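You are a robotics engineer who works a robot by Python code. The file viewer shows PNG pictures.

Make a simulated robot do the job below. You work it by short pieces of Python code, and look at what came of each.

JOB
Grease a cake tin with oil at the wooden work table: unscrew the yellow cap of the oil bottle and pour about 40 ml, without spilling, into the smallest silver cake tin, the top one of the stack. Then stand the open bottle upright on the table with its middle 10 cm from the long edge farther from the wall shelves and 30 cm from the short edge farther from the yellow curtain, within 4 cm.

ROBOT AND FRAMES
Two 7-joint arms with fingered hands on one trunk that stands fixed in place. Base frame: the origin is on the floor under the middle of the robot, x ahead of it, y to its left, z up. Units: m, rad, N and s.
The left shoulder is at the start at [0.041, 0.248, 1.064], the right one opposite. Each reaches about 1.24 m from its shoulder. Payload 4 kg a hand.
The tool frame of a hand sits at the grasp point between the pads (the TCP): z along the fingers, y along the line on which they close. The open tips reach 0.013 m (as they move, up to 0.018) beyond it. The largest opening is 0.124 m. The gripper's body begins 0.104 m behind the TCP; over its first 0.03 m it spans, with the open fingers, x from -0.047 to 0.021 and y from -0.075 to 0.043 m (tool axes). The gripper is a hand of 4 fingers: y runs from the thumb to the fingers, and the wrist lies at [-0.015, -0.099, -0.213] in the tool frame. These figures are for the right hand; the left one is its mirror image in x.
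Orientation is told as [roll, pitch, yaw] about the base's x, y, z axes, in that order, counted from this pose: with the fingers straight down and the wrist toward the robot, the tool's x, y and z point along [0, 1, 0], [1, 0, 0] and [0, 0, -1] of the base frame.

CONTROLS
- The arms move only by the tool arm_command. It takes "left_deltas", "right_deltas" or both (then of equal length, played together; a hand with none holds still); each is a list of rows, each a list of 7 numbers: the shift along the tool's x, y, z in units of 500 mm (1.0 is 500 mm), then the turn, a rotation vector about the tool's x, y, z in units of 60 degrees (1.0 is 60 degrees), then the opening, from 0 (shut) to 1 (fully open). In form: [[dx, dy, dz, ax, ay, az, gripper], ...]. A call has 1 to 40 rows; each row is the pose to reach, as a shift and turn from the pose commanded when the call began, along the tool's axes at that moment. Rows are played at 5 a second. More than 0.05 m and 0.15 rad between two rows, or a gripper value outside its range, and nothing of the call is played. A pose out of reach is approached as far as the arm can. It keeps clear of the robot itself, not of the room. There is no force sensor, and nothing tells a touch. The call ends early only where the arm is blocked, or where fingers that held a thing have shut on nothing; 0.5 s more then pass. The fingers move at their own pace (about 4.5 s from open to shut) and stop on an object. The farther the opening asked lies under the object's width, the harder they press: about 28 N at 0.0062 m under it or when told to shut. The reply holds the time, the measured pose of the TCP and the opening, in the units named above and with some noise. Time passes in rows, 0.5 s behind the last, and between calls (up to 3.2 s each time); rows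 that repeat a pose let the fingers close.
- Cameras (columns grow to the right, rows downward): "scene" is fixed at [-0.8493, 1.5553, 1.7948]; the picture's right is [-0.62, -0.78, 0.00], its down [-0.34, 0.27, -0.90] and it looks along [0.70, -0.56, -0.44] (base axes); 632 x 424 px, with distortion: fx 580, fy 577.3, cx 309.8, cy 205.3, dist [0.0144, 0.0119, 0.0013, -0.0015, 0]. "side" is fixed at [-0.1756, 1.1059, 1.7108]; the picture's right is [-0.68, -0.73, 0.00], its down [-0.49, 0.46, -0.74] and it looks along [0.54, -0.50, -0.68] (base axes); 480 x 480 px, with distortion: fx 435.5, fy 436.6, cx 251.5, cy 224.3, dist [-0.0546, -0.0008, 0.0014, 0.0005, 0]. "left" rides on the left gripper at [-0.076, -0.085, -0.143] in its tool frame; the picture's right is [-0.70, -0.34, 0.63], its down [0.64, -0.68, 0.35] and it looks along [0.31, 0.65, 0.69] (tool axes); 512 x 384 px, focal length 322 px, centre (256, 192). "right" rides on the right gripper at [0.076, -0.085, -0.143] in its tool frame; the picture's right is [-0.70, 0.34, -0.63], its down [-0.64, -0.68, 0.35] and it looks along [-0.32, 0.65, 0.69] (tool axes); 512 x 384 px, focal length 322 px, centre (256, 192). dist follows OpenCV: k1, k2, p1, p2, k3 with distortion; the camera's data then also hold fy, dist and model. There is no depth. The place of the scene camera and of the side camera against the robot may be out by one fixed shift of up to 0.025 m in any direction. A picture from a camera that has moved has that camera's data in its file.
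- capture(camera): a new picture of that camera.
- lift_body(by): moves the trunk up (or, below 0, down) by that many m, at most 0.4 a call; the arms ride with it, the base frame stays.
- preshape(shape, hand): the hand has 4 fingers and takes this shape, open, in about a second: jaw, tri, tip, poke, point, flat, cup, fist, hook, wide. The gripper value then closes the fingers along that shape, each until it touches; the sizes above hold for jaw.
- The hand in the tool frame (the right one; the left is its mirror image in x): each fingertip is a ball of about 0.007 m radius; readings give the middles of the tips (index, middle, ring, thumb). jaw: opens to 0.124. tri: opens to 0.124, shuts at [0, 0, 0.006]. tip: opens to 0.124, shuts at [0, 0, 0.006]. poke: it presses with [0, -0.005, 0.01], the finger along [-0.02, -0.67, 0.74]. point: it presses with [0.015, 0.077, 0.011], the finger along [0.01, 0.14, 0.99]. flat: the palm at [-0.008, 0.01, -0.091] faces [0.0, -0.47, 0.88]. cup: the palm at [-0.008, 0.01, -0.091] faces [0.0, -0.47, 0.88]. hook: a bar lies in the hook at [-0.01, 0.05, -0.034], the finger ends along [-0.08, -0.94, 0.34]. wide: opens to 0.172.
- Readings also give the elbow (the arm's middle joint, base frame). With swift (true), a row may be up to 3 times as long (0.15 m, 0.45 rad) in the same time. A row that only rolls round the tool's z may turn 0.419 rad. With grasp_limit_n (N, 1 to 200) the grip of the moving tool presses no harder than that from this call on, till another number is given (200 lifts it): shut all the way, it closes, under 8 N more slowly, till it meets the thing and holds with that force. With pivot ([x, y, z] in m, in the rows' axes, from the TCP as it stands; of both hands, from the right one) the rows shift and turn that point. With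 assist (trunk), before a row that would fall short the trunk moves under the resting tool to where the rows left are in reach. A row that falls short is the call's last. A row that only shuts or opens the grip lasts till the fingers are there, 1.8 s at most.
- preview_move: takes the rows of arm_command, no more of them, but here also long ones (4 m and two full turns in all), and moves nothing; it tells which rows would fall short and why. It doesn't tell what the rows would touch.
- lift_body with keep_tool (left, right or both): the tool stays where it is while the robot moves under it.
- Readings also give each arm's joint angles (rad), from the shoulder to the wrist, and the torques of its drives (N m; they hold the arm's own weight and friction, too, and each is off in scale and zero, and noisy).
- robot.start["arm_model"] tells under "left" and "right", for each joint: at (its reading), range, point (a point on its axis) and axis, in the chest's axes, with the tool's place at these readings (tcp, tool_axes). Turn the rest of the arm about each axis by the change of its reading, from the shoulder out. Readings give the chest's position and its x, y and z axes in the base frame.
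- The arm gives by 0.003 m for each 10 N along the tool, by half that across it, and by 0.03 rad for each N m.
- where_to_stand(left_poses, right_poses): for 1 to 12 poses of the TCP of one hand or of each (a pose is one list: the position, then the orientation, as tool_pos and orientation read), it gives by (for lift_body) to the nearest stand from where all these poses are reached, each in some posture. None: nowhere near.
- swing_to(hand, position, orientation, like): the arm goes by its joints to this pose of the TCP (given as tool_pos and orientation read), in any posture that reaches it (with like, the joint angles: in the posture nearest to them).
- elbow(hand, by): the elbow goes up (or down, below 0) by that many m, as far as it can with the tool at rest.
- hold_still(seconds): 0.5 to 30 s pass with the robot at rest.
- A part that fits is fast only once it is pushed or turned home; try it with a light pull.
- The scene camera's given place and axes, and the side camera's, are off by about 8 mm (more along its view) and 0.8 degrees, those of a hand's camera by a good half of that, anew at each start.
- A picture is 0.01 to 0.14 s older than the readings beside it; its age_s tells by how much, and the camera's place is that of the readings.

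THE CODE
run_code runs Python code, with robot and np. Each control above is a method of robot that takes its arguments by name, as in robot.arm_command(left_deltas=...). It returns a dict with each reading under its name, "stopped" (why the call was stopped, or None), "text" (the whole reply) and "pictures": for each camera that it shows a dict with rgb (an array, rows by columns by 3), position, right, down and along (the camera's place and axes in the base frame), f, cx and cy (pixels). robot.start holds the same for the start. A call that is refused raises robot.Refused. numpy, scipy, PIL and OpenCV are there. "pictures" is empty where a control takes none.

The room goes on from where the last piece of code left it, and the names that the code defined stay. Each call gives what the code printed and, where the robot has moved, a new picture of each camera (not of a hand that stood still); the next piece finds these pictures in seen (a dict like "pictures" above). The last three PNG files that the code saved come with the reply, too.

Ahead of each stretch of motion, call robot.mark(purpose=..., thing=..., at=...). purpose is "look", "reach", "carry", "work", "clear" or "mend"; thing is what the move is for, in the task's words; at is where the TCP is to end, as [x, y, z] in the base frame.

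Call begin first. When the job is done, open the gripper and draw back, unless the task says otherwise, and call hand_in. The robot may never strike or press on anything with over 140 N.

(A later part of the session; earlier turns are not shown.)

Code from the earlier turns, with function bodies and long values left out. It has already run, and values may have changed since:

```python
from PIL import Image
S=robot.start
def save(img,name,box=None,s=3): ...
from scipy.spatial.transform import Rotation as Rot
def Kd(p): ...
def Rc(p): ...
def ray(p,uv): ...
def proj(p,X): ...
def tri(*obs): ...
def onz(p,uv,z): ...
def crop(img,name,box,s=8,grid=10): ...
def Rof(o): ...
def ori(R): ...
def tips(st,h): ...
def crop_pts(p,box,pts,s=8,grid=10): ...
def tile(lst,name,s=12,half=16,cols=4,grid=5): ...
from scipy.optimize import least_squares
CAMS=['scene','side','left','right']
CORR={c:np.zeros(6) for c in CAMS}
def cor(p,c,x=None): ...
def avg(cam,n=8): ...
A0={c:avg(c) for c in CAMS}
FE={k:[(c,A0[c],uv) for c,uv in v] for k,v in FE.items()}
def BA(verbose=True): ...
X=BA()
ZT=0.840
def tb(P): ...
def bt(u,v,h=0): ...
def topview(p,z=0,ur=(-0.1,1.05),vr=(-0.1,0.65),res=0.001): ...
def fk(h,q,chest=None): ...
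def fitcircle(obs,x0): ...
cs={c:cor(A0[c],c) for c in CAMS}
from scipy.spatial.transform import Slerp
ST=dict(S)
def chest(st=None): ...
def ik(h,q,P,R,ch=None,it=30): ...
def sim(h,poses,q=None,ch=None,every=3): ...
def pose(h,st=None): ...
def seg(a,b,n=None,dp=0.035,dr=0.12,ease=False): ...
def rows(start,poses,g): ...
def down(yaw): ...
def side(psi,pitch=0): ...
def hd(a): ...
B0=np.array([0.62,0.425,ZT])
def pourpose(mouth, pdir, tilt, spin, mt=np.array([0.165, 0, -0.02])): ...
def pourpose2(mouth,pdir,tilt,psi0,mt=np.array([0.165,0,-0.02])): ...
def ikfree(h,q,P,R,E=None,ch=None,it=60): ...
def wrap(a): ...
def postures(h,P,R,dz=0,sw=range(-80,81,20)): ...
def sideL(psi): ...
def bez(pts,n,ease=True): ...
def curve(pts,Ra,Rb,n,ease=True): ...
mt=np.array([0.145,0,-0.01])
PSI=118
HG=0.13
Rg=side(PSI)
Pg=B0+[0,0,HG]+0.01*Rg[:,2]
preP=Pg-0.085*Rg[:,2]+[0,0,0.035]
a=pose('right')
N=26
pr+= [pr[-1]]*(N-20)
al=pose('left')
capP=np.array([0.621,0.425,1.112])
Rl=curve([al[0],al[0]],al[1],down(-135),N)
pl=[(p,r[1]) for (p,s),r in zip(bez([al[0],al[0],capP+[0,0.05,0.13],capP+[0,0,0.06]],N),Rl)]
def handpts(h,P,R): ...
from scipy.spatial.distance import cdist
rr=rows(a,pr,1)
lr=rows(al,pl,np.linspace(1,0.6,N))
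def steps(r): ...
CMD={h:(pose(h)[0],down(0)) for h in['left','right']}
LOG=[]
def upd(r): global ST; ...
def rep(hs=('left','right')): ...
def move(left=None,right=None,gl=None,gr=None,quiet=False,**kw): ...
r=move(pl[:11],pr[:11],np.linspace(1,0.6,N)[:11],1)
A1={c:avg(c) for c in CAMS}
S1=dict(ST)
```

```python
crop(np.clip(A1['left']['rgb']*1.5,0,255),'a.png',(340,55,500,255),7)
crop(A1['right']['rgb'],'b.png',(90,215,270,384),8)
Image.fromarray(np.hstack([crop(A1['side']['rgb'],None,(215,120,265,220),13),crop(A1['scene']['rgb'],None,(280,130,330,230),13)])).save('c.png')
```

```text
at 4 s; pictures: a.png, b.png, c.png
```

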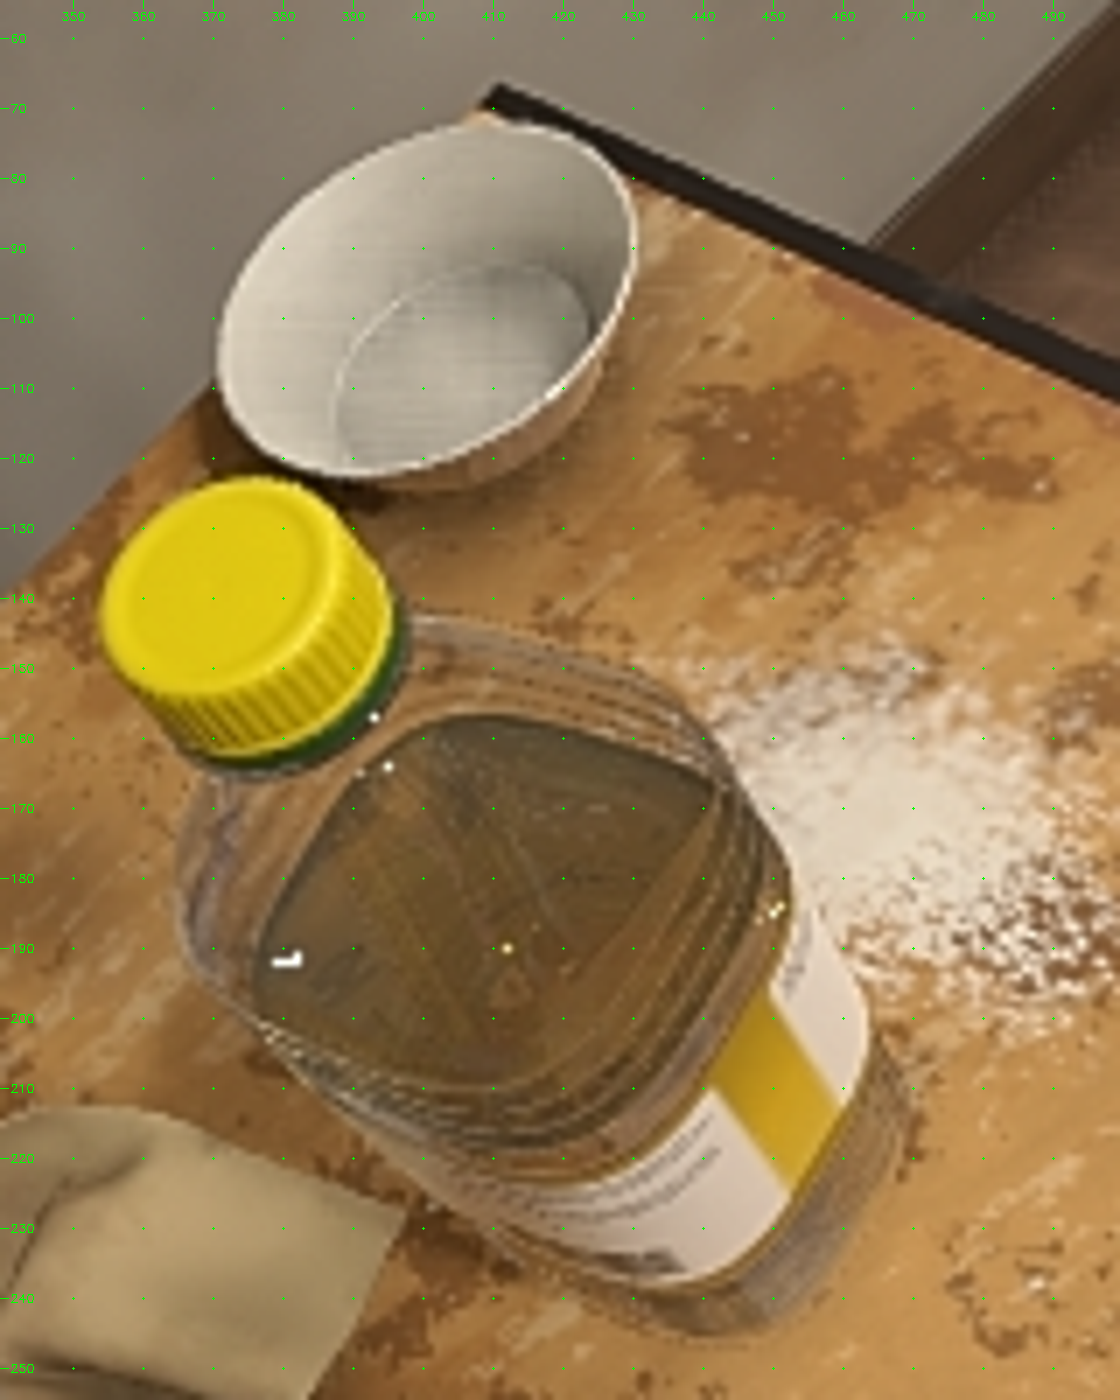

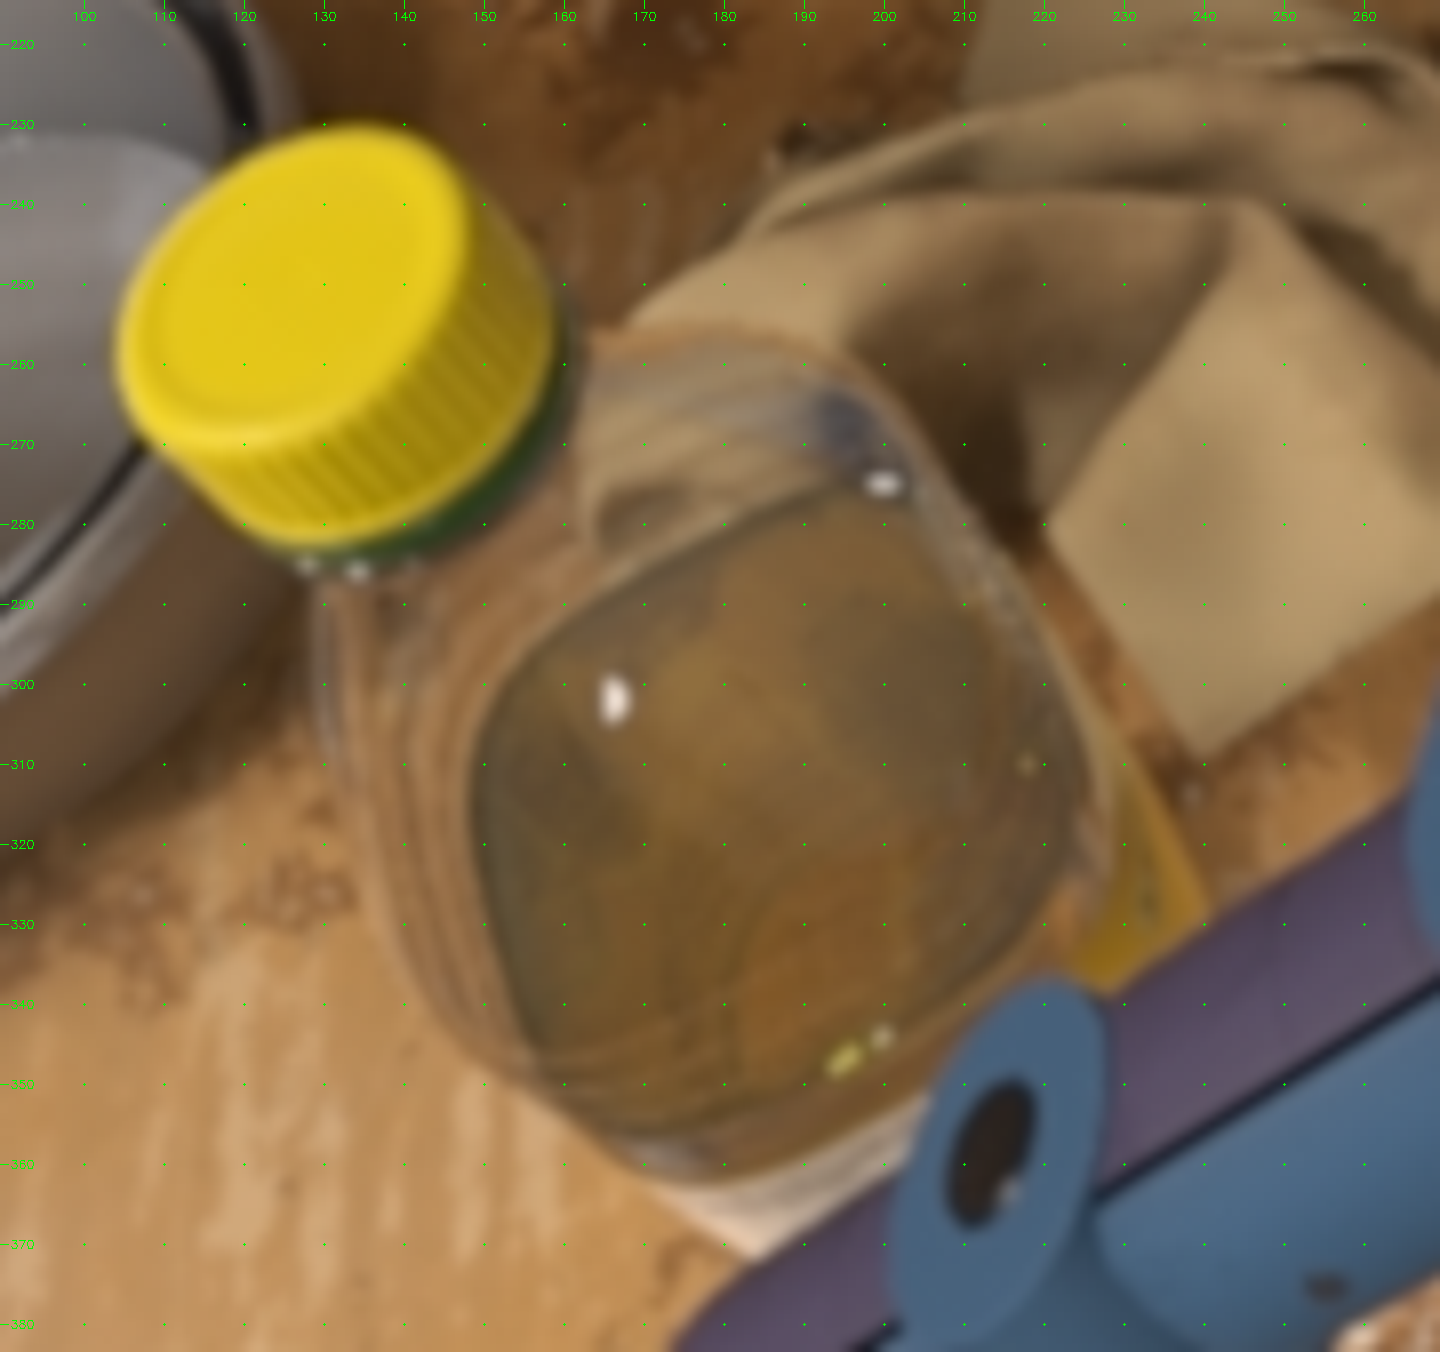

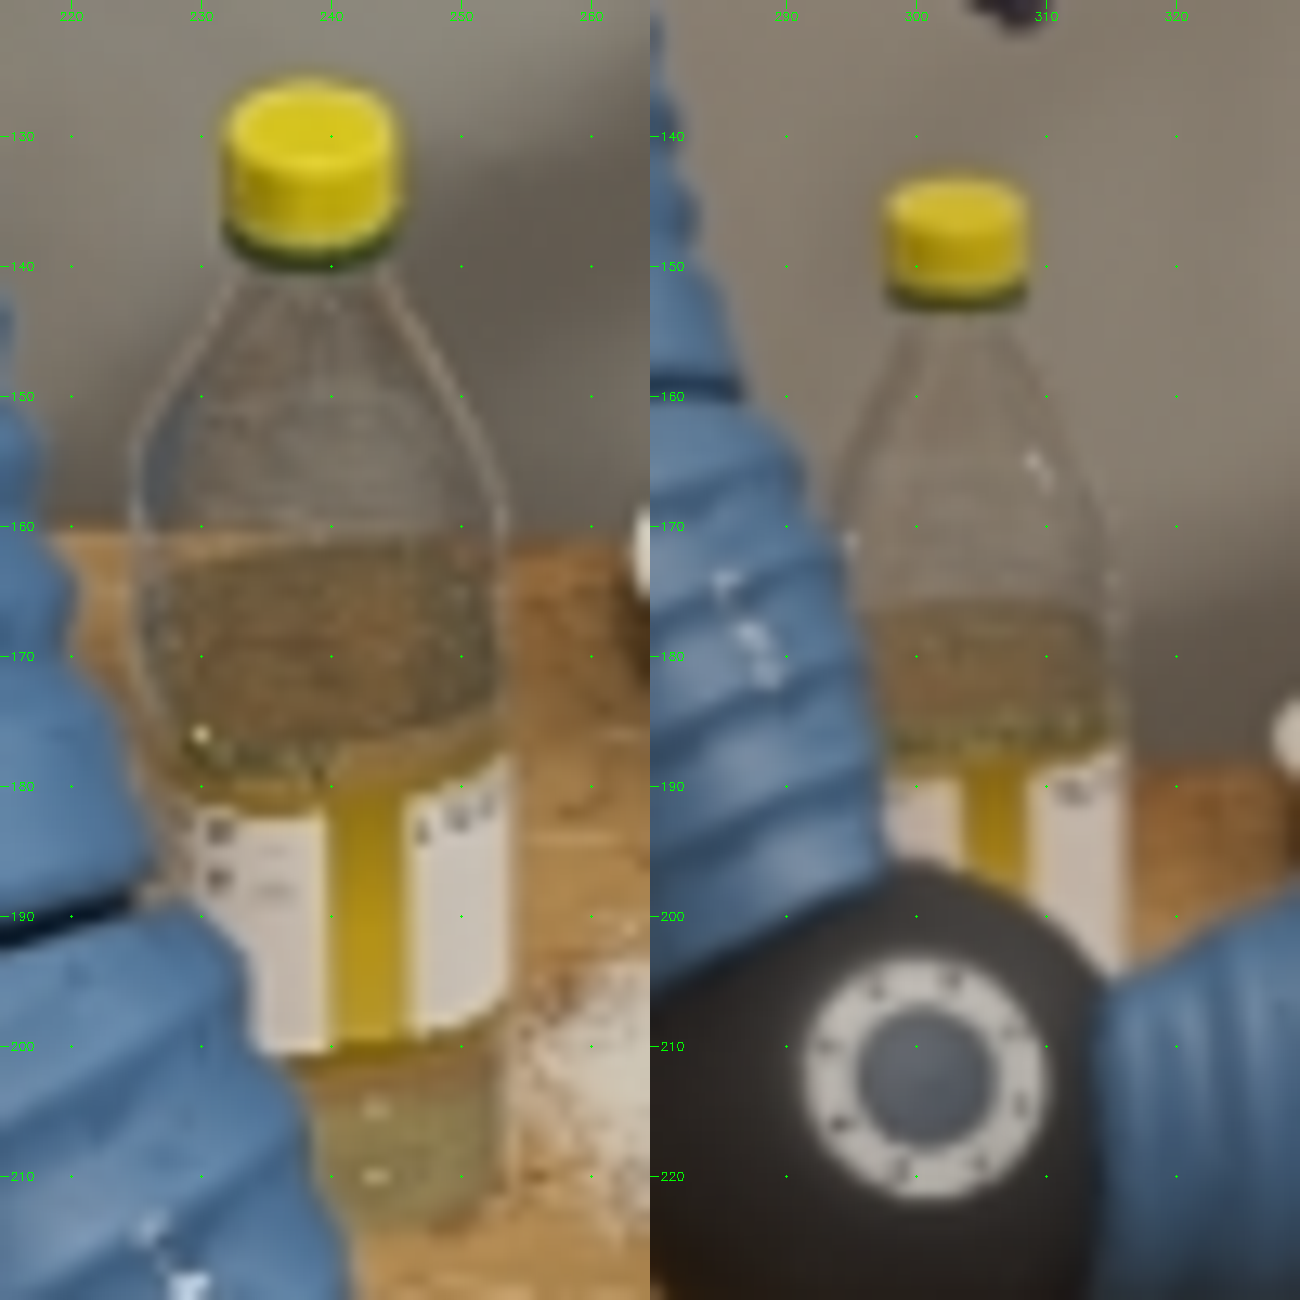

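```python
T1=np.vstack([tips(S1,'left'),tips(S1,'right')])
c1={c:cor(A1[c],c) for c in CAMS}
def tile2(lst,name,s=11,half=16,cols=4,grid=5):
    ims=[]
    for p,P in lst:
        u,v=np.atleast_2d(proj(p,P)).mean(0).astype(int)
        ims.append(crop_pts(p,(u-half,v-half,u+half,v+half),P,s,grid))
    while len(ims)%cols: ims.append(np.zeros_like(ims[0]))
    Image.fromarray(np.vstack([np.hstack(ims[i:i+cols]) for i in range(0,len(ims),cols)])).save(name)
tile2([(c1['scene'],T1[4:7]),(c1['scene'],T1[7]),(c1['side'],T1[4:7]),(c1['side'],T1[7]),
 (c1['left'],T1[4:7]),(c1['left'],X['pap1']),(c1['left'],X['pap2']),(c1['left'],X['cloth']),
 (c1['right'],X['pap1']),(c1['right'],X['tray']),(c1['right'],X['cloth']),(c1['right'],X['pap2']),
 (c1['side'],T1[0:2]),(c1['scene'],T1[0:2]),(c1['left'],T1[0]),(c1['left'],T1[1])],'a.png')
print(tri((c1['left'],(371.3,138.2)),(c1['right'],(126,250.3)),(c1['side'],(238.3,129.2)),(c1['scene'],(303,145.4))))
```

```text
(array([0.62300678, 0.42369182, 1.11482385]), [0.0012315502059773342, 0.0005379640315306452, 0.0007096458473249154, 0.0004828850317978811])
at 4 s; pictures: a.png
```

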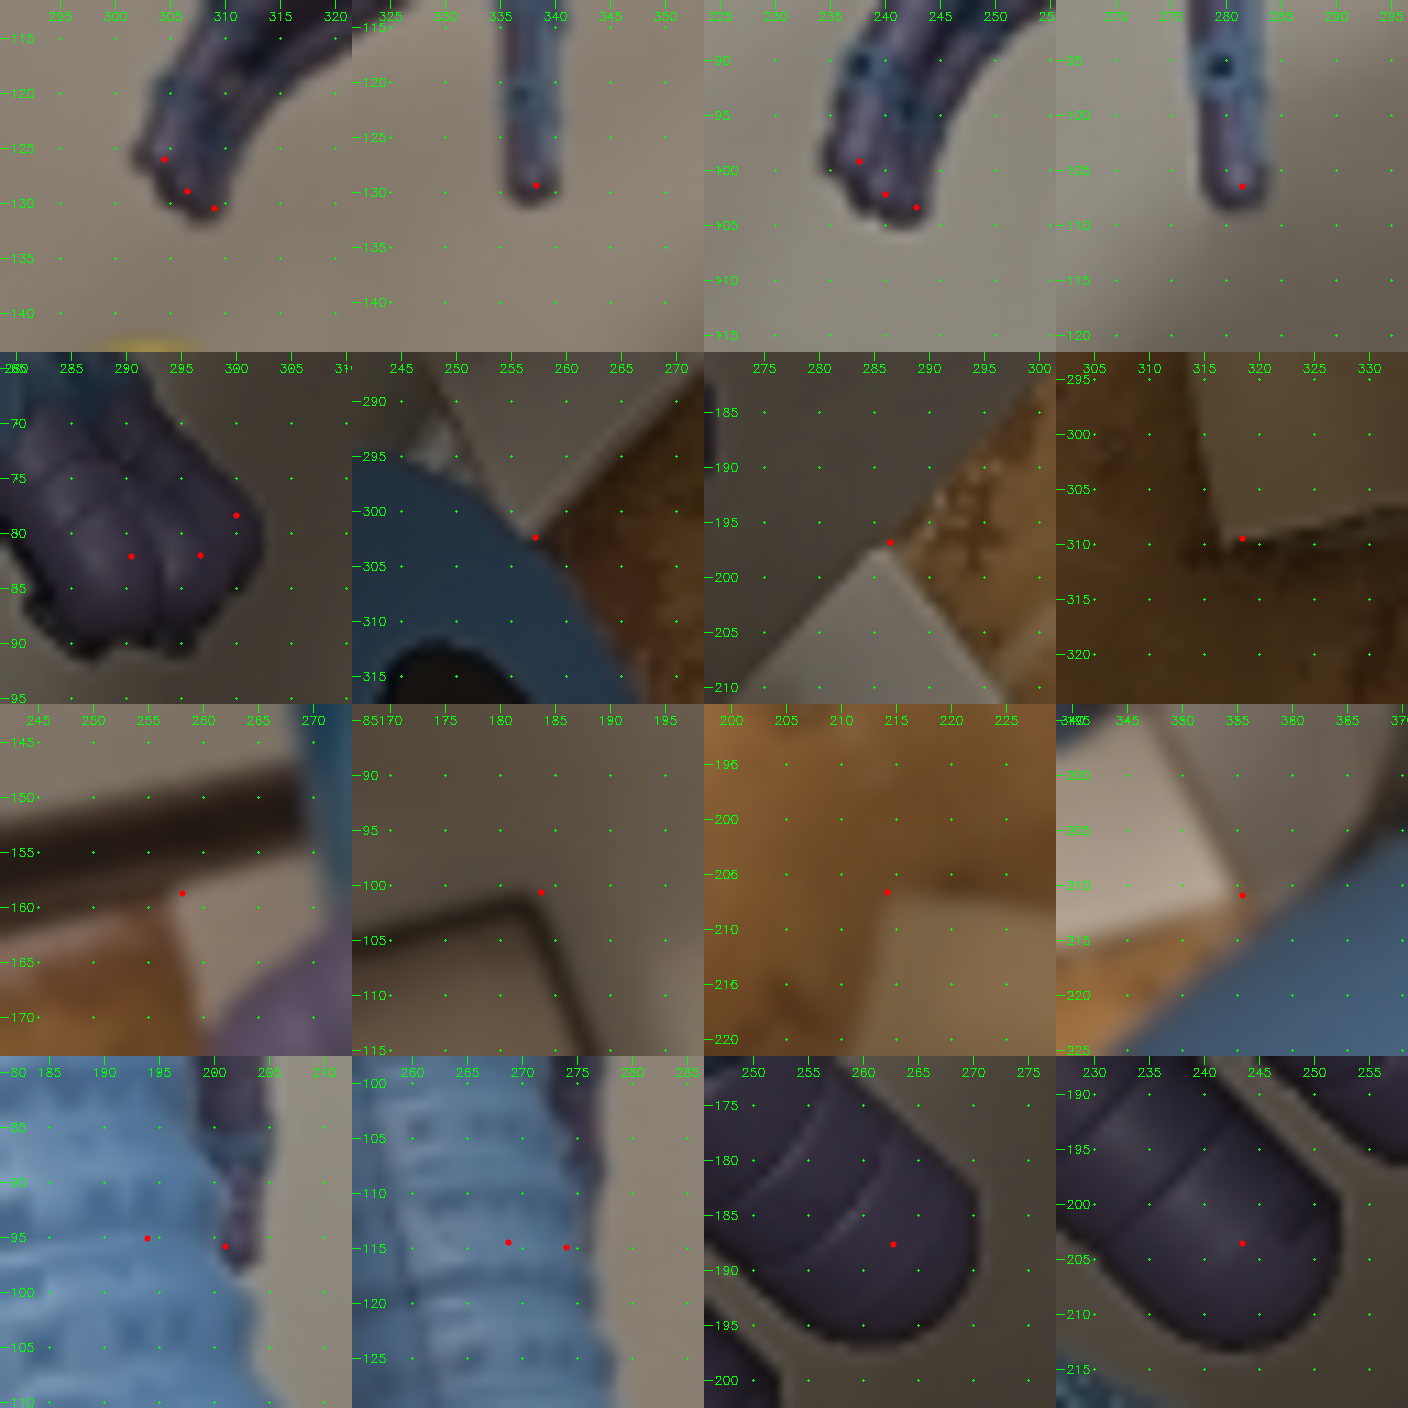

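```python
ps=[robot.capture(camera='right')['pictures']['right'] for _ in range(4)]
print([p['position'] for p in ps],[p['along'] for p in ps], np.std([p['rgb'].astype(float) for p in ps],0).mean())
for st,A in[(S,A0),(S1,A1)]:
    for h in['left','right']:
        P,R=pose(h,st); print(h,(R.T@(A[h]['position']-P)).round(4),(Rc(A[h])@R).round(4).tolist())
for h in['left','right']:
    P,R=CMD[h]; print('cmd',h,(R.T@(A1[h]['position']-P)).round(4),(Rc(A1[h])@R).round(4).tolist())
FE['pap1']+=[('left',A1['left'],(256.6,302.6)),('right',A1['right'],(256.8,159.2))]
FE['pap2']+=[('left',A1['left'],(285.5,197.0)),('right',A1['right'],(354.5,211.0))]
FE['cloth']+=[('left',A1['left'],(316.8,310.2)),('right',A1['right'],(213.5,206.5))]
FE['tray']+=[('right',A1['right'],(182.2,102.0))]
FE['cap']=[('left',A1['left'],(371.3,138.2)),('right',A1['right'],(126,250.3)),('side',A1['side'],(238.3,129.2)),('scene',A1['scene'],(303,145.4))]
FE['cFR']+=[('left',A1['left'],(407.5,70.0))]
FE['cl2']=[('left',A1['left'],(397.8,227.8)),('right',A1['right'],(220.0,280.5))]
X=BA(); c1={c:cor(A1[c],c) for c in CAMS}
surfL=[(375.5,196),(378,186),(384,174),(391,164.5),(398,158.5),(408,156.3),(420,158.3),(432,162.5),(442,167.5),(447.5,176),(444,190),(436,203),(426,213.5),(412,218.7),(398,216.5),(386,210)]
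surfR=[(148,315),(149.5,305),(154,296.5),(163,289),(178,280.5),(192,275.5),(150.5,330),(155.5,346),(162,354),(172,356.5),(185,353),(203,343),(216,334),(223,322),(225,312),(221,298)]
def sfit(x):
    r=[]
    for p,uvs in[(c1['left'],surfL),(c1['right'],surfR),(c1['side'],[(246,161.3),(230,162.8),(234,179.7),(248,176),(253,168)])]:
        for uv in uvs:
            d=onz(p,uv,x[2])[:2]-x[:2]; a=d@hd(x[5])[:2]; b=d@hd(x[5]+90)[:2]
            r.append((((abs(a)/x[3])**x[6]+(abs(b)/x[4])**x[6])**(1/x[6])-1)*0.04)
    return r
s=least_squares(sfit,[.623,.424,.99,.04,.04,150,3],x_scale=[.01]*5+[10,1]);print(s.x,np.std(s.fun))
```

```text
[array([0.6023, 0.2407, 1.3054]), array([0.6023, 0.2407, 1.3054]), array([0.6023, 0.2407, 1.3054]), array([0.6023, 0.2407, 1.3054])] [array([ 0.4565,  0.4924, -0.7411]), array([ 0.4565,  0.4924, -0.7411]), array([ 0.4565,  0.4924, -0.7411]), array([ 0.4565,  0.4924, -0.7411])] 5.555849880610464
left [-0.0773 -0.0845 -0.1411] [[-0.6957, -0.3382, 0.6337], [0.6459, -0.6807, 0.3457], [0.3145, 0.6499, 0.692]]
right [ 0.0771 -0.0851 -0.1417] [[-0.6979, 0.3369, -0.632], [-0.6441, -0.6812, 0.3481], [-0.3132, 0.65, 0.6925]]
left [-0.0764 -0.0829 -0.1419] [[-0.6969, -0.3387, 0.6321], [0.6451, -0.6814, 0.3459], [0.3136, 0.6488, 0.6933]]
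right [ 0.0779 -0.0822 -0.1413] [[-0.6972, 0.3362, -0.6331], [-0.6435, -0.6825, 0.3464], [-0.3157, 0.649, 0.6923]]
cmd left [-0.0749 -0.0826 -0.1449] [[-0.7003, -0.3389, 0.6283], [0.6427, -0.6827, 0.3478], [0.3111, 0.6473, 0.6958]]
cmd right [ 0.0789 -0.0865 -0.1439] [[-0.696, 0.334, -0.6357], [-0.6426, -0.6846, 0.3441], [-0.3202, 0.648, 0.6911]]
69.6776356699775 162 26.53062016992228
{'scene': [-0.0029, -0.0064, 0.0015, 0.0021, 0.0022, -0.015], 'side': [-0.0053, -0.0101, 0.0032, -0.0037, 0.0022, 0.0031], 'left': [-0.0057, -0.0002, 0.0016, 0.0003, 0.0051, 0.0077], 'right': [-0.0027, 0.0029, -0.0031, 0.0027, -0.0024, 0.0018]}
cNL [0.3799 1.1774 0.8399] [0.0027 0.0019 0.0022]
cNR [-0.0075  0.7868  0.8398] [0.0023 0.0022 0.0022]
cFR [0.6756 0.1102 0.8396] [0.0013 0.0016 0.0021]
pap1 [0.958  0.5963 0.8431] [0.002  0.0011 0.0022]
pap2 [0.9247 0.3648 0.8428] [0.0019 0.0011 0.0023]
cloth [0.8085 0.5895 0.8559] [0.0014 0.0009 0.0021]
shelf [1.573  0.5069 0.9799] [0.0334 0.0128 0.0133]
tray [1.2042 1.1378 0.6974] [0.004  0.0033 0.0041]
b1 [1.2614 0.8    0.5572] [0.0056 0.0024 0.0057]
b2 [1.2369 0.7725 0.556 ] [0.0055 0.0024 0.0057]
b3 [1.2068 0.7503 0.5559] [0.0052 0.0023 0.0056]
sh2 [1.5756 0.5047 1.1545] [0.0377 0.0144 0.0117]
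cap [0.6229 0.4242 1.1147] [0.0007 0.0007 0.0008]
cl2 [0.6857 0.4559 0.9054] [0.0018 0.001  0.0028]
[6.24276302e-01 4.24834835e-01 9.83351200e-01 3.97810264e-02
 3.96802604e-02 1.53614871e+02 3.10636056e+00] 0.0016997022018047502
at 4 s; pictures: none, as the robot has not moved
```

```python
FE['cl2']=[('left',A1['left'],(397.8,227.8)),('right',A1['right'],(239.8,309.5))]
X=BA(False); c1={c:cor(A1[c],c) for c in CAMS}; print({c:CORR[c].round(4).tolist() for c in CAMS},X['cap'],tb(X['cl2']),X['cFR'])
s=least_squares(sfit,[.623,.424,.99,.04,.04,150,3],x_scale=[.01]*5+[10,1],loss='soft_l1',f_scale=0.001);print(s.x,np.round(s.fun*1000,1))
B0=np.array([X['cap'][0],X['cap'][1],ZT])
# label stripe corners: left cam + side cam
for a_,b_ in [((440.5,210),(239.7,182.3)),((449.5,196),(245.3,180.8)),((452,225.5),(240,200.5)),((459.3,212.5),(246,199.3))]:
    P,e=tri((c1['left'],a_),(c1['side'],b_)); d=P-B0; print('label',round(d@hd(153.6),4),round(d@hd(63.6),4),round(d[2],4),np.round(e,4))
def sidep(psi,pitch): return Rot.from_rotvec(hd(psi+90)*np.radians(pitch)).as_matrix()@side(psi)
mt=np.array([0.168,0,-0.01])
for psi,pit in [(63,0),(58,0),(63,6),(63,12)]:
    Rg=sidep(psi,pit); Pg=B0+[0,0,0.105]+0.01*Rg[:,2]
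    pre=(Pg-0.09*Rg[:,2]+[0,0,0.02],Rg)
    path=seg(CMD['right'],pre,12)+seg(pre,(Pg,Rg),3)
    print(psi,pit);qg=sim('right',path,every=11)
    pp=pourpose2([0.575,0.70,0.98],35,85,125,mt)
    p2=seg((Pg,Rg),pp,14)
    q=sim('right',p2,qg,every=7)
    print('    ',robot.preview_move(right_deltas=rows(CMD['right'],path+p2,1))['text'].split('\n')[0][:300])
```

```text
{'scene': [-0.0028, -0.006, 0.0019, 0.0018, 0.0023, -0.0151], 'side': [-0.0052, -0.0098, 0.0034, -0.004, 0.0022, 0.003], 'left': [-0.0056, -0.0003, 0.0012, 0.0003, 0.0053, 0.0088], 'right': [-0.0026, 0.0032, -0.0022, 0.0015, -0.0027, 0.0029]} [0.62323696 0.42379489 1.11446914] [ 0.22352655  0.23843974 -0.00052584] [0.67605384 0.10962945 0.83970272]
[6.24382418e-01 4.24499977e-01 9.84355788e-01 3.92185065e-02
 3.94668132e-02 1.51805232e+02 3.04889472e+00] [-0.3 -0.8  0.2  0.2  0.9  0.4  0.  -0.5 -0.5 -0.6 -1.3 -1.5 -2.1 -0.8
  1.2  0.3  0.2  0.2  0.6  0.1 -0.1 -1.3  0.2  0.3  0.2 -0.2 -0.4 -0.5
  0.  -0.6  0.2 -0.1  0.8 -0.5  9.9  1.7  2.4]
label 0.0391 0.0101 0.1269 [0.0011 0.0011]
label 0.0413 -0.0075 0.1305 [0.0004 0.0004]
label 0.0394 0.0103 0.0603 [0.001 0.001]
label 0.0393 -0.0091 0.0606 [0.0001 0.0001]
63 0
0 err 0.000 [ 1.8   0.25 -1.3   1.78 -1.95  0.92 -1.32] elb [ 0.55 -0.34  1.12] [-0.23 -0.41  0.28] wr [ 0.06 -0.05  0.41]
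11 err 0.129 [ 1.69  0.08 -1.49  2.05 -2.74  1.52 -0.13] elb [ 0.56 -0.26  1.05] [-0.18 -0.34  0.21] wr [ 0.25 -0.12  0.25]
14 err 0.061 [ 2.16 -0.21 -2.05  1.85 -2.74  1.36  0.6 ] elb [ 0.5  -0.11  1.26] [-0.03 -0.27  0.42] wr [ 0.3  -0.05  0.15]
0 err 0.042 [ 2.15 -0.21 -2.03  1.84 -2.74  1.28  0.61] elb [ 0.5  -0.11  1.26] [-0.03 -0.27  0.42] wr [ 0.3  -0.05  0.15]
7 err 0.000 [ 2.31 -0.26 -2.04  1.71 -2.29  0.35  0.64] elb [ 0.46 -0.08  1.33] [ 0.02 -0.29  0.49] wr [0.3  0.   0.23]
13 err 0.000 [ 1.76 -0.29 -1.6   1.35 -0.96  0.75 -0.85] elb [ 0.53 -0.06  1.08] [-0.02 -0.23  0.24] wr [0.32 0.12 0.23]
     right hand would fall short: row 25, 26, 27, 28, 29 (row 25: the arm would meet the robot's body; short by 0.011 m and 0.087 rad; another posture of the arm reaches the last pose; with assist the robot looks for a place from which the rows are in reach)
58 0
0 err 0.000 [ 1.8   0.25 -1.3   1.78 -1.96  0.92 -1.31] elb [ 0.55 -0.34  1.12] [-0.23 -0.41  0.28] wr [ 0.06 -0.05  0.41]
11 err 0.000 [ 2.36 -0.34 -2.23  2.02 -2.75  1.56  0.97] elb [ 0.44 -0.05  1.33] [ 0.05 -0.28  0.49] wr [ 0.29 -0.13  0.1 ]
14 err 0.000 [ 2.2  -0.37 -2.2   1.78 -2.81  1.49  0.82] elb [ 0.47 -0.03  1.26] [ 0.04 -0.24  0.42] wr [ 0.31 -0.04  0.08]
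0 err 0.000 [ 2.21 -0.33 -2.15  1.81 -2.78  1.37  0.81] elb [ 0.48 -0.05  1.27] [ 0.03 -0.25  0.43] wr [ 0.32 -0.04  0.11]
7 err 0.000 [ 2.24 -0.24 -1.97  1.72 -2.19  0.47  0.48] elb [ 0.48 -0.09  1.3 ] [-0.01 -0.28  0.46] wr [0.31 0.   0.23]
13 err 0.000 [ 1.76 -0.29 -1.6   1.35 -0.96  0.75 -0.85] elb [ 0.53 -0.06  1.08] [-0.02 -0.23  0.24] wr [0.32 0.12 0.23]
     right hand would fall short: row 25, 26, 27, 28, 29 (row 25: the arm would meet the robot's body; short by 0.01 m and 0.07 rad; another posture of the arm reaches the last pose; with assist the robot looks for a place from which the rows are in reach)
63 6
0 err 0.000 [ 1.8   0.25 -1.3   1.77 -1.94  0.93 -1.33] elb [ 0.55 -0.34  1.12] [-0.23 -0.41  0.28] wr [ 0.06 -0.05  0.41]
11 err 0.000 [ 2.54 -0.38 -2.3   2.05 -2.72  1.33  1.07] elb [ 0.38 -0.03  1.39] [ 0.11 -0.31  0.55] wr [ 0.27 -0.13  0.14]
14 err 0.000 [ 2.32 -0.38 -2.25  1.82 -2.76  1.31  0.85] elb [ 0.45 -0.03  1.31] [ 0.07 -0.26  0.47] wr [ 0.29 -0.04  0.11]
0 err 0.000 [ 2.32 -0.35 -2.2   1.83 -2.74  1.19  0.84] elb [ 0.45 -0.04  1.32] [ 0.05 -0.27  0.48] wr [ 0.3  -0.05  0.13]
7 err 0.000 [ 2.39 -0.3  -2.09  1.69 -2.18  0.26  0.59] elb [ 0.43 -0.06  1.35] [ 0.05 -0.29  0.51] wr [0.3  0.01 0.24]
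13 err 0.021 [ 2.24 -0.37 -2.07  1.42 -2.79 -0.52  1.44] elb [ 0.46 -0.03  1.28] [ 0.05 -0.25  0.44] wr [0.3  0.1  0.22]
     right hand would fall short: row 25, 26, 27, 28, 29 (row 25: joint 7 at its end (1 is at the shoulder); short by 0.021 m and 0.14 rad; another posture of the arm reaches the last pose; with assist the robot looks for a place from which the rows are in reach)
63 12
0 err 0.000 [ 1.81  0.25 -1.3   1.77 -1.93  0.93 -1.34] elb [ 0.55 -0.34  1.12] [-0.23 -0.41  0.28] wr [ 0.06 -0.05  0.41]
11 err 0.000 [ 2.12 -0.06 -1.99  2.06 -2.83  1.45  0.42] elb [ 0.52 -0.18  1.25] [-0.1  -0.32  0.41] wr [ 0.27 -0.13  0.17]
14 err 0.000 [ 2.06 -0.19 -2.02  1.82 -2.84  1.36  0.42] elb [ 0.52 -0.12  1.22] [-0.05 -0.27  0.38] wr [ 0.29 -0.04  0.13]
0 err 0.000 [ 2.05 -0.17 -1.97  1.83 -2.77  1.27  0.39] elb [ 0.52 -0.12  1.22] [-0.06 -0.27  0.38] wr [ 0.3  -0.04  0.15]
7 err 0.000 [ 2.01 -0.16 -1.78  1.67 -1.96  0.66 -0.03] elb [ 0.53 -0.13  1.21] [-0.07 -0.27  0.37] wr [0.3  0.02 0.24]
13 err 0.000 [ 1.67 -0.29 -1.52  1.35 -1.11  0.83 -0.78] elb [ 0.53 -0.06  1.04] [-0.02 -0.23  0.2 ] wr [0.32 0.12 0.23]
     every row is in reach
at 4 s; pictures: scene, side
```

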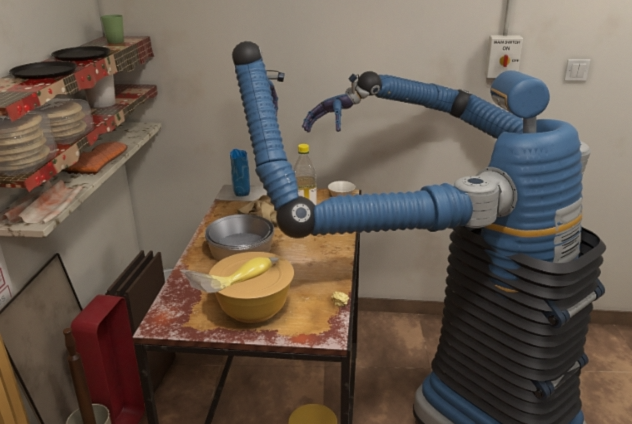

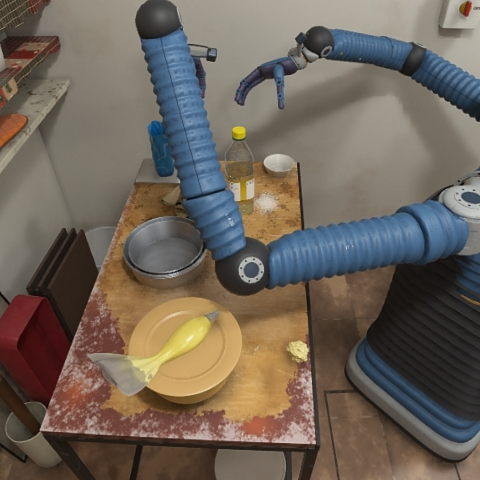

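```python
tinobs=[(c1['side'],[(128.3,247),(170,220),(202.5,243),(162,272.5),(140,228.5),(190,224.5),(140,267),(190,264)]),
 (c1['scene'],[(207.8,233),(240,215.3),(270.3,229),(240,245.5)]),(cor(A0['left'],'left'),[(384,294.5),(324.5,350),(340,314),(440,313),(472,360)])]
def bottleR(pdir,tilt,psi0): return Rot.from_rotvec(hd(pdir+90)*np.radians(tilt)).as_matrix()@side(psi0)
def test(psi,pit,pdir,psi0,lead,mouth=[0.565,0.695,0.985],show=False):
    Rg=sidep(psi,pit); Pg=B0+[0,0,0.103]+0.006*Rg[:,2]
    Rb=side(psi); M=B0+[0,0,0.272]; Rrel=Rb.T@Rg; prel=Rb.T@(Pg-M)
    pre=(Pg-0.085*Rg[:,2]+[0,0,0.02],Rg)
    path=seg(CMD['right'],pre,10)+seg(pre,(Pg,Rg),2)
    R1=bottleR(pdir,65,psi0); P1=np.array(mouth)+[0,0,0.03]+R1@prel
    p2=[]
    for s in np.linspace(0,1,13)[1:]:
        y=psi+(psi0-psi)*s**lead
        R=bottleR(y-(psi0-pdir),65*s,y); p2.append((Pg+(P1-Pg)*s+[0,0,0.05*np.sin(np.pi*s)],R@Rrel))
    R2=bottleR(pdir,84,psi0); p3=seg(p2[-1],(np.array(mouth)+R2@prel,R2@Rrel),3)
    print((psi,pit,pdir,psi0,lead),robot.preview_move(right_deltas=rows(CMD['right'],path+p2+p3,1))['text'].split('\n')[0][:170])
    if show: sim('right',path+p2+p3,every=2)
for pit in [0,6,10]:
    for pdir,psi0 in[(35,125),(35,140),(50,140),(45,150)]:
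        for lead in[1,2]:
            test(62.5,pit,pdir,psi0,lead)
test(62.5,6,35,135,2,show=True)
```

```text
(62.5, 0, 35, 125, 1) right hand would fall short: row 24 (row 24: the arm would meet the robot's body; short by 0.028 m and 0.14 rad; another posture of the arm reaches the last pose; with as
(62.5, 0, 35, 125, 2) right hand would fall short: row 24 (row 24: the arm would meet the robot's body; short by 0.026 m and 0.209 rad; another posture of the arm reaches the last pose; with a
(62.5, 0, 35, 140, 1) every row is in reach
(62.5, 0, 35, 140, 2) every row is in reach
(62.5, 0, 50, 140, 1) every row is in reach
(62.5, 0, 50, 140, 2) right hand would fall short: row 24 (row 24: the arm would meet the robot's body; short by 0.008 m and 0.087 rad; another posture of the arm reaches the last pose; with a
(62.5, 0, 45, 150, 1) every row is in reach
(62.5, 0, 45, 150, 2) every row is in reach
(62.5, 6, 35, 125, 1) every row is in reach
(62.5, 6, 35, 125, 2) every row is in reach
(62.5, 6, 35, 140, 1) every row is in reach
(62.5, 6, 35, 140, 2) every row is in reach
(62.5, 6, 50, 140, 1) every row is in reach
(62.5, 6, 50, 140, 2) every row is in reach
(62.5, 6, 45, 150, 1) every row is in reach
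(62.5, 6, 45, 150, 2) every row is in reach
(62.5, 10, 35, 125, 1) every row is in reach
(62.5, 10, 35, 125, 2) every row is in reach
(62.5, 10, 35, 140, 1) every row is in reach
(62.5, 10, 35, 140, 2) every row is in reach
(62.5, 10, 50, 140, 1) every row is in reach
(62.5, 10, 50, 140, 2) every row is in reach
(62.5, 10, 45, 150, 1) every row is in reach
(62.5, 10, 45, 150, 2) every row is in reach
(62.5, 6, 35, 135, 2) every row is in reach
0 err 0.000 [ 1.8   0.25 -1.31  1.79 -1.97  0.92 -1.3 ] elb [ 0.55 -0.34  1.12] [-0.23 -0.41  0.28] wr [ 0.07 -0.05  0.4 ]
2 err 0.000 [ 1.72  0.25 -1.33  1.92 -2.34  0.97 -0.94] elb [ 0.55 -0.34  1.08] [-0.23 -0.41  0.24] wr [ 0.1  -0.08  0.34]
4 err 0.000 [ 1.61  0.22 -1.35  2.01 -2.67  1.1  -0.68] elb [ 0.55 -0.33  1.02] [-0.22 -0.39  0.18] wr [ 0.15 -0.1   0.28]
6 err 0.008 [ 2.29  0.04 -2.04  2.06 -2.82  1.06  0.39] elb [ 0.49 -0.24  1.33] [-0.12 -0.38  0.49] wr [ 0.2  -0.12  0.23]
8 err 0.000 [ 2.6  -0.35 -2.32  2.06 -2.77  1.2   1.05] elb [ 0.37 -0.05  1.42] [ 0.11 -0.33  0.58] wr [ 0.24 -0.13  0.16]
10 err 0.000 [ 2.39 -0.35 -2.25  1.94 -2.75  1.35  0.91] elb [ 0.43 -0.04  1.34] [ 0.06 -0.28  0.5 ] wr [ 0.28 -0.09  0.12]
12 err 0.000 [ 2.27 -0.34 -2.16  1.83 -2.75  1.32  0.82] elb [ 0.46 -0.05  1.3 ] [ 0.04 -0.26  0.46] wr [ 0.31 -0.05  0.12]
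14 err 0.000 [ 2.25 -0.31 -2.06  1.83 -2.72  1.22  0.87] elb [ 0.47 -0.06  1.3 ] [ 0.03 -0.26  0.46] wr [ 0.34 -0.05  0.16]
16 err 0.000 [ 2.2  -0.27 -1.98  1.83 -2.75  1.05  0.9 ] elb [ 0.48 -0.08  1.28] [ 0.   -0.27  0.44] wr [ 0.34 -0.05  0.18]
18 err 0.000 [ 2.13 -0.22 -1.92  1.8  -2.8   0.79  0.92] elb [ 0.5  -0.1   1.25] [-0.03 -0.27  0.41] wr [ 0.33 -0.04  0.19]
20 err 0.000 [ 2.06 -0.21 -1.91  1.71 -2.81  0.39  0.89] elb [ 0.52 -0.11  1.22] [-0.04 -0.26  0.38] wr [0.31 0.   0.19]
22 err 0.000 [ 2.06 -0.28 -1.98  1.51 -2.76 -0.15  0.89] elb [ 0.51 -0.07  1.21] [-0.01 -0.24  0.37] wr [0.3  0.07 0.17]
24 err 0.000 [ 2.07 -0.37 -2.04  1.34 -2.8  -0.53  1.07] elb [ 0.49 -0.03  1.21] [ 0.03 -0.23  0.37] wr [0.3  0.12 0.18]
26 err 0.000 [ 2.11 -0.38 -2.04  1.33 -2.78 -0.66  1.28] elb [ 0.48 -0.03  1.23] [ 0.04 -0.23  0.39] wr [0.3  0.13 0.19]
at 4 s; pictures: scene, side
```

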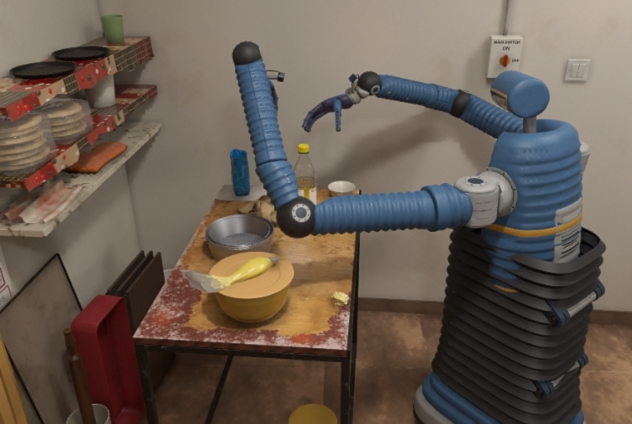

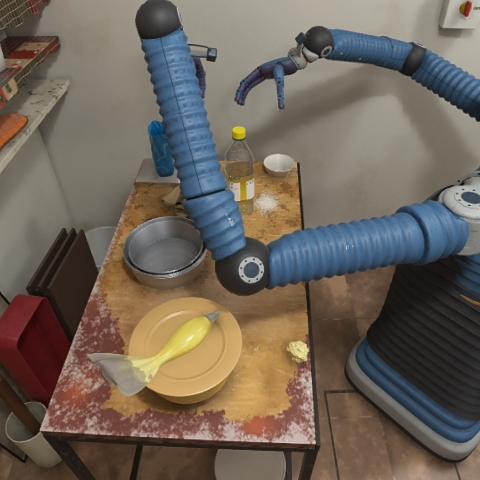

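```python
PSI=62.5;PIT=8;HG=0.103
Rg=sidep(PSI,PIT); Pg=B0+[0,0,HG]+0.006*Rg[:,2]
Rpre=sidep(PSI,18); preP=Pg-0.085*hd(PSI)+[0,0,0.025]
N=15
def curve2(pts,Ra,Rb,n,Rm=None):
    out=[]
    for p,s in bez(pts,n):
        if Rm is None: R=Slerp([0,1],Rot.from_matrix([Ra,Rb]))(s).as_matrix()
        else:
            r1=Slerp([0,1],Rot.from_matrix([Ra,Rm]))(s).as_matrix(); r2=Slerp([0,1],Rot.from_matrix([Rm,Rb]))(s).as_matrix()
            R=Slerp([0,1],Rot.from_matrix([r1,r2]))(s).as_matrix()
        out.append((p,R))
    return out
pr=curve2([CMD['right'][0],preP+[0,-0.01,0.09],preP],CMD['right'][1],Rpre,N)
q=sim('right',pr,every=2); sim('right',seg(pr[-1],(Pg,Rg),4),q,every=1)
capT=X['cap'].copy()
pl=curve2([CMD['left'][0],capT+[0,0.03,0.12],capT+[0,0,0.05]],CMD['left'][1],down(-138),N)
print([round(cdist(handpts('right',*r),handpts('left',*l)).min(),2) for r,l in zip(pr,pl)])
print([round(np.linalg.norm((handpts('right',*r)-B0)[:,:2],axis=1).min(),3) for r in pr])
gl=np.linspace(0.82,0.5,N)
rr=rows(CMD['right'],pr,1); lr=rows(CMD['left'],pl,gl); print(steps(rr),steps(lr))
print(robot.preview_move(left_deltas=lr,right_deltas=rr)['text'])
```

```text
0 err 0.000 [ 1.82  0.24 -1.28  1.72 -1.83  0.95 -1.46] elb [ 0.55 -0.34  1.13] [-0.23 -0.4   0.29] wr [ 0.05 -0.04  0.43]
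2 err 0.000 [ 1.81  0.25 -1.31  1.79 -1.97  0.95 -1.29] elb [ 0.55 -0.34  1.12] [-0.23 -0.41  0.28] wr [ 0.07 -0.05  0.41]
4 err 0.000 [ 1.77  0.24 -1.34  1.9  -2.22  1.   -1.02] elb [ 0.55 -0.34  1.1 ] [-0.23 -0.4   0.26] wr [ 0.11 -0.08  0.37]
6 err 0.000 [ 1.71  0.21 -1.37  1.99 -2.49  1.13 -0.76] elb [ 0.56 -0.32  1.07] [-0.22 -0.39  0.23] wr [ 0.15 -0.1   0.32]
8 err 0.000 [ 1.64  0.16 -1.41  2.05 -2.73  1.3  -0.57] elb [ 0.56 -0.3   1.03] [-0.2  -0.37  0.19] wr [ 0.2  -0.12  0.27]
10 err 0.000 [ 1.78  0.11 -1.63  2.07 -2.82  1.39 -0.21] elb [ 0.56 -0.27  1.1 ] [-0.19 -0.35  0.26] wr [ 0.24 -0.12  0.22]
12 err 0.000 [ 1.94  0.03 -1.82  2.06 -2.81  1.45  0.09] elb [ 0.55 -0.23  1.17] [-0.15 -0.33  0.33] wr [ 0.26 -0.12  0.19]
14 err 0.000 [ 1.92  0.01 -1.83  2.05 -2.83  1.5   0.12] elb [ 0.55 -0.22  1.16] [-0.14 -0.32  0.32] wr [ 0.27 -0.12  0.17]
0 err 0.000 [ 2.   -0.05 -1.91  2.   -2.83  1.46  0.26] elb [ 0.54 -0.19  1.2 ] [-0.11 -0.3   0.36] wr [ 0.28 -0.11  0.16]
1 err 0.000 [ 2.07 -0.12 -1.99  1.94 -2.83  1.42  0.39] elb [ 0.53 -0.15  1.23] [-0.08 -0.29  0.39] wr [ 0.28 -0.09  0.14]
2 err 0.000 [ 2.13 -0.19 -2.07  1.89 -2.83  1.39  0.52] elb [ 0.51 -0.12  1.25] [-0.04 -0.27  0.41] wr [ 0.29 -0.07  0.13]
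3 err 0.000 [ 2.17 -0.27 -2.13  1.83 -2.83  1.37  0.63] elb [ 0.49 -0.08  1.26] [-0.01 -0.26  0.42] wr [ 0.29 -0.05  0.11]
[np.float64(0.21), np.float64(0.2), np.float64(0.2), np.float64(0.19), np.float64(0.18), np.float64(0.18), np.float64(0.18), np.float64(0.17), np.float64(0.16), np.float64(0.16), np.float64(0.16), np.float64(0.16), np.float64(0.16), np.float64(0.16), np.float64(0.16)]
[np.float64(0.126), np.float64(0.125), np.float64(0.121), np.float64(0.117), np.float64(0.112), np.float64(0.109), np.float64(0.106), np.float64(0.105), np.float64(0.104), np.float64(0.105), np.float64(0.106), np.float64(0.107), np.float64(0.108), np.float64(0.106), np.float64(0.106)]
(np.float64(0.01946655642602973), np.float64(0.0859472006538453)) (np.float64(0.018136719553235904), np.float64(0.14991856593267733))
every row is in reach
left fingertips at the last pose, as now bent (base frame): [[0.573, 0.388, 1.162], [0.585, 0.374, 1.162], [0.648, 0.411, 1.234], [0.669, 0.462, 1.163]]
right fingertips at the last pose, as now bent (base frame): [[0.649, 0.326, 0.975], [0.647, 0.321, 0.959], [0.643, 0.312, 0.944], [0.524, 0.384, 0.968]]
at 4 s; pictures: scene, side
```

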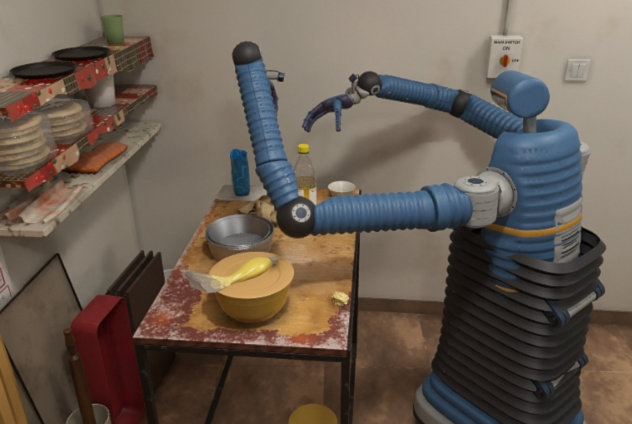

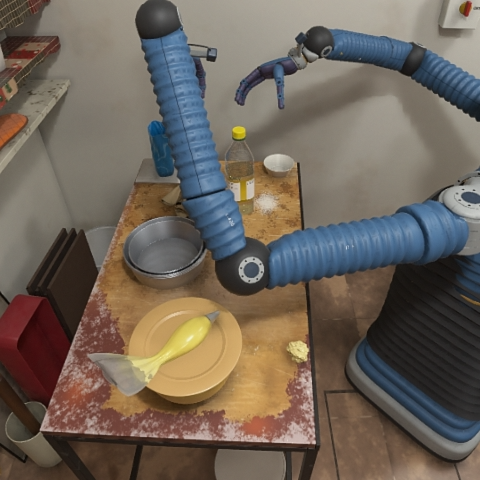

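```python
robot.mark(purpose='reach',thing='oil bottle and its yellow cap',at=[float(x) for x in Pg])
r=move(pl,pr,gl,1)
print({k:v for k,v in r.items() if 'allow' in k or 'tips' in k})
A2={c:avg(c) for c in CAMS}; S2=dict(ST); c2={c:cor(A2[c],c) for c in CAMS}
crop(A2['right']['rgb'],'a.png',(0,0,512,384),3,20)
crop(np.clip(A2['left']['rgb']*1.4,0,255),'b.png',(0,0,512,384),3,20)
```

```text
t 8.5 stopped None chest [0.0062, 0.0049, 1.0683]
left [0.6234 0.4211 1.1664] dP [ 0.2 -2.7  1.9] dR [0.02 0.32 0.26] w 0.0636 q [2.276, 1.026, -1.714, 1.545, 2.543, -2.012, -1.585] elb [0.663 0.136 0.378] tq [29.54, -15.11, 16.0, -3.61, 0.49, 0.34, 0.11]
right [0.584  0.3495 0.9684] dP [-2.7 -4.2  1.2] dR [-0.08  0.04 -0.  ] w 0.1235 q [1.862, 0.04, -1.756, 2.061, -2.859, 1.529, 0.028] elb [-0.158 -0.324  0.29 ] tq [38.73, 2.39, 20.59, -0.34, -1.29, 0.29, -0.02]
{'left_fingertips': [[-0.0089, 0.0379, 0.0053], [0.0093, 0.037, 0.0035], [0.0242, -0.0097, -0.0673], [0.0002, -0.0404, 0.0064]], 'right_fingertips': [[0.0076, 0.0688, 0.0048], [-0.0095, 0.0688, 0.0051], [-0.0262, 0.0694, 0.0], [0.0002, -0.0691, 0.0011]], "left joints allow a turn about the tool's z of": [0.349, -4.538], "right joints allow a turn about the tool's z of": [3.84, -0.349]}
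at 9 s; pictures: scene, right, left, side, a.png, b.png
```

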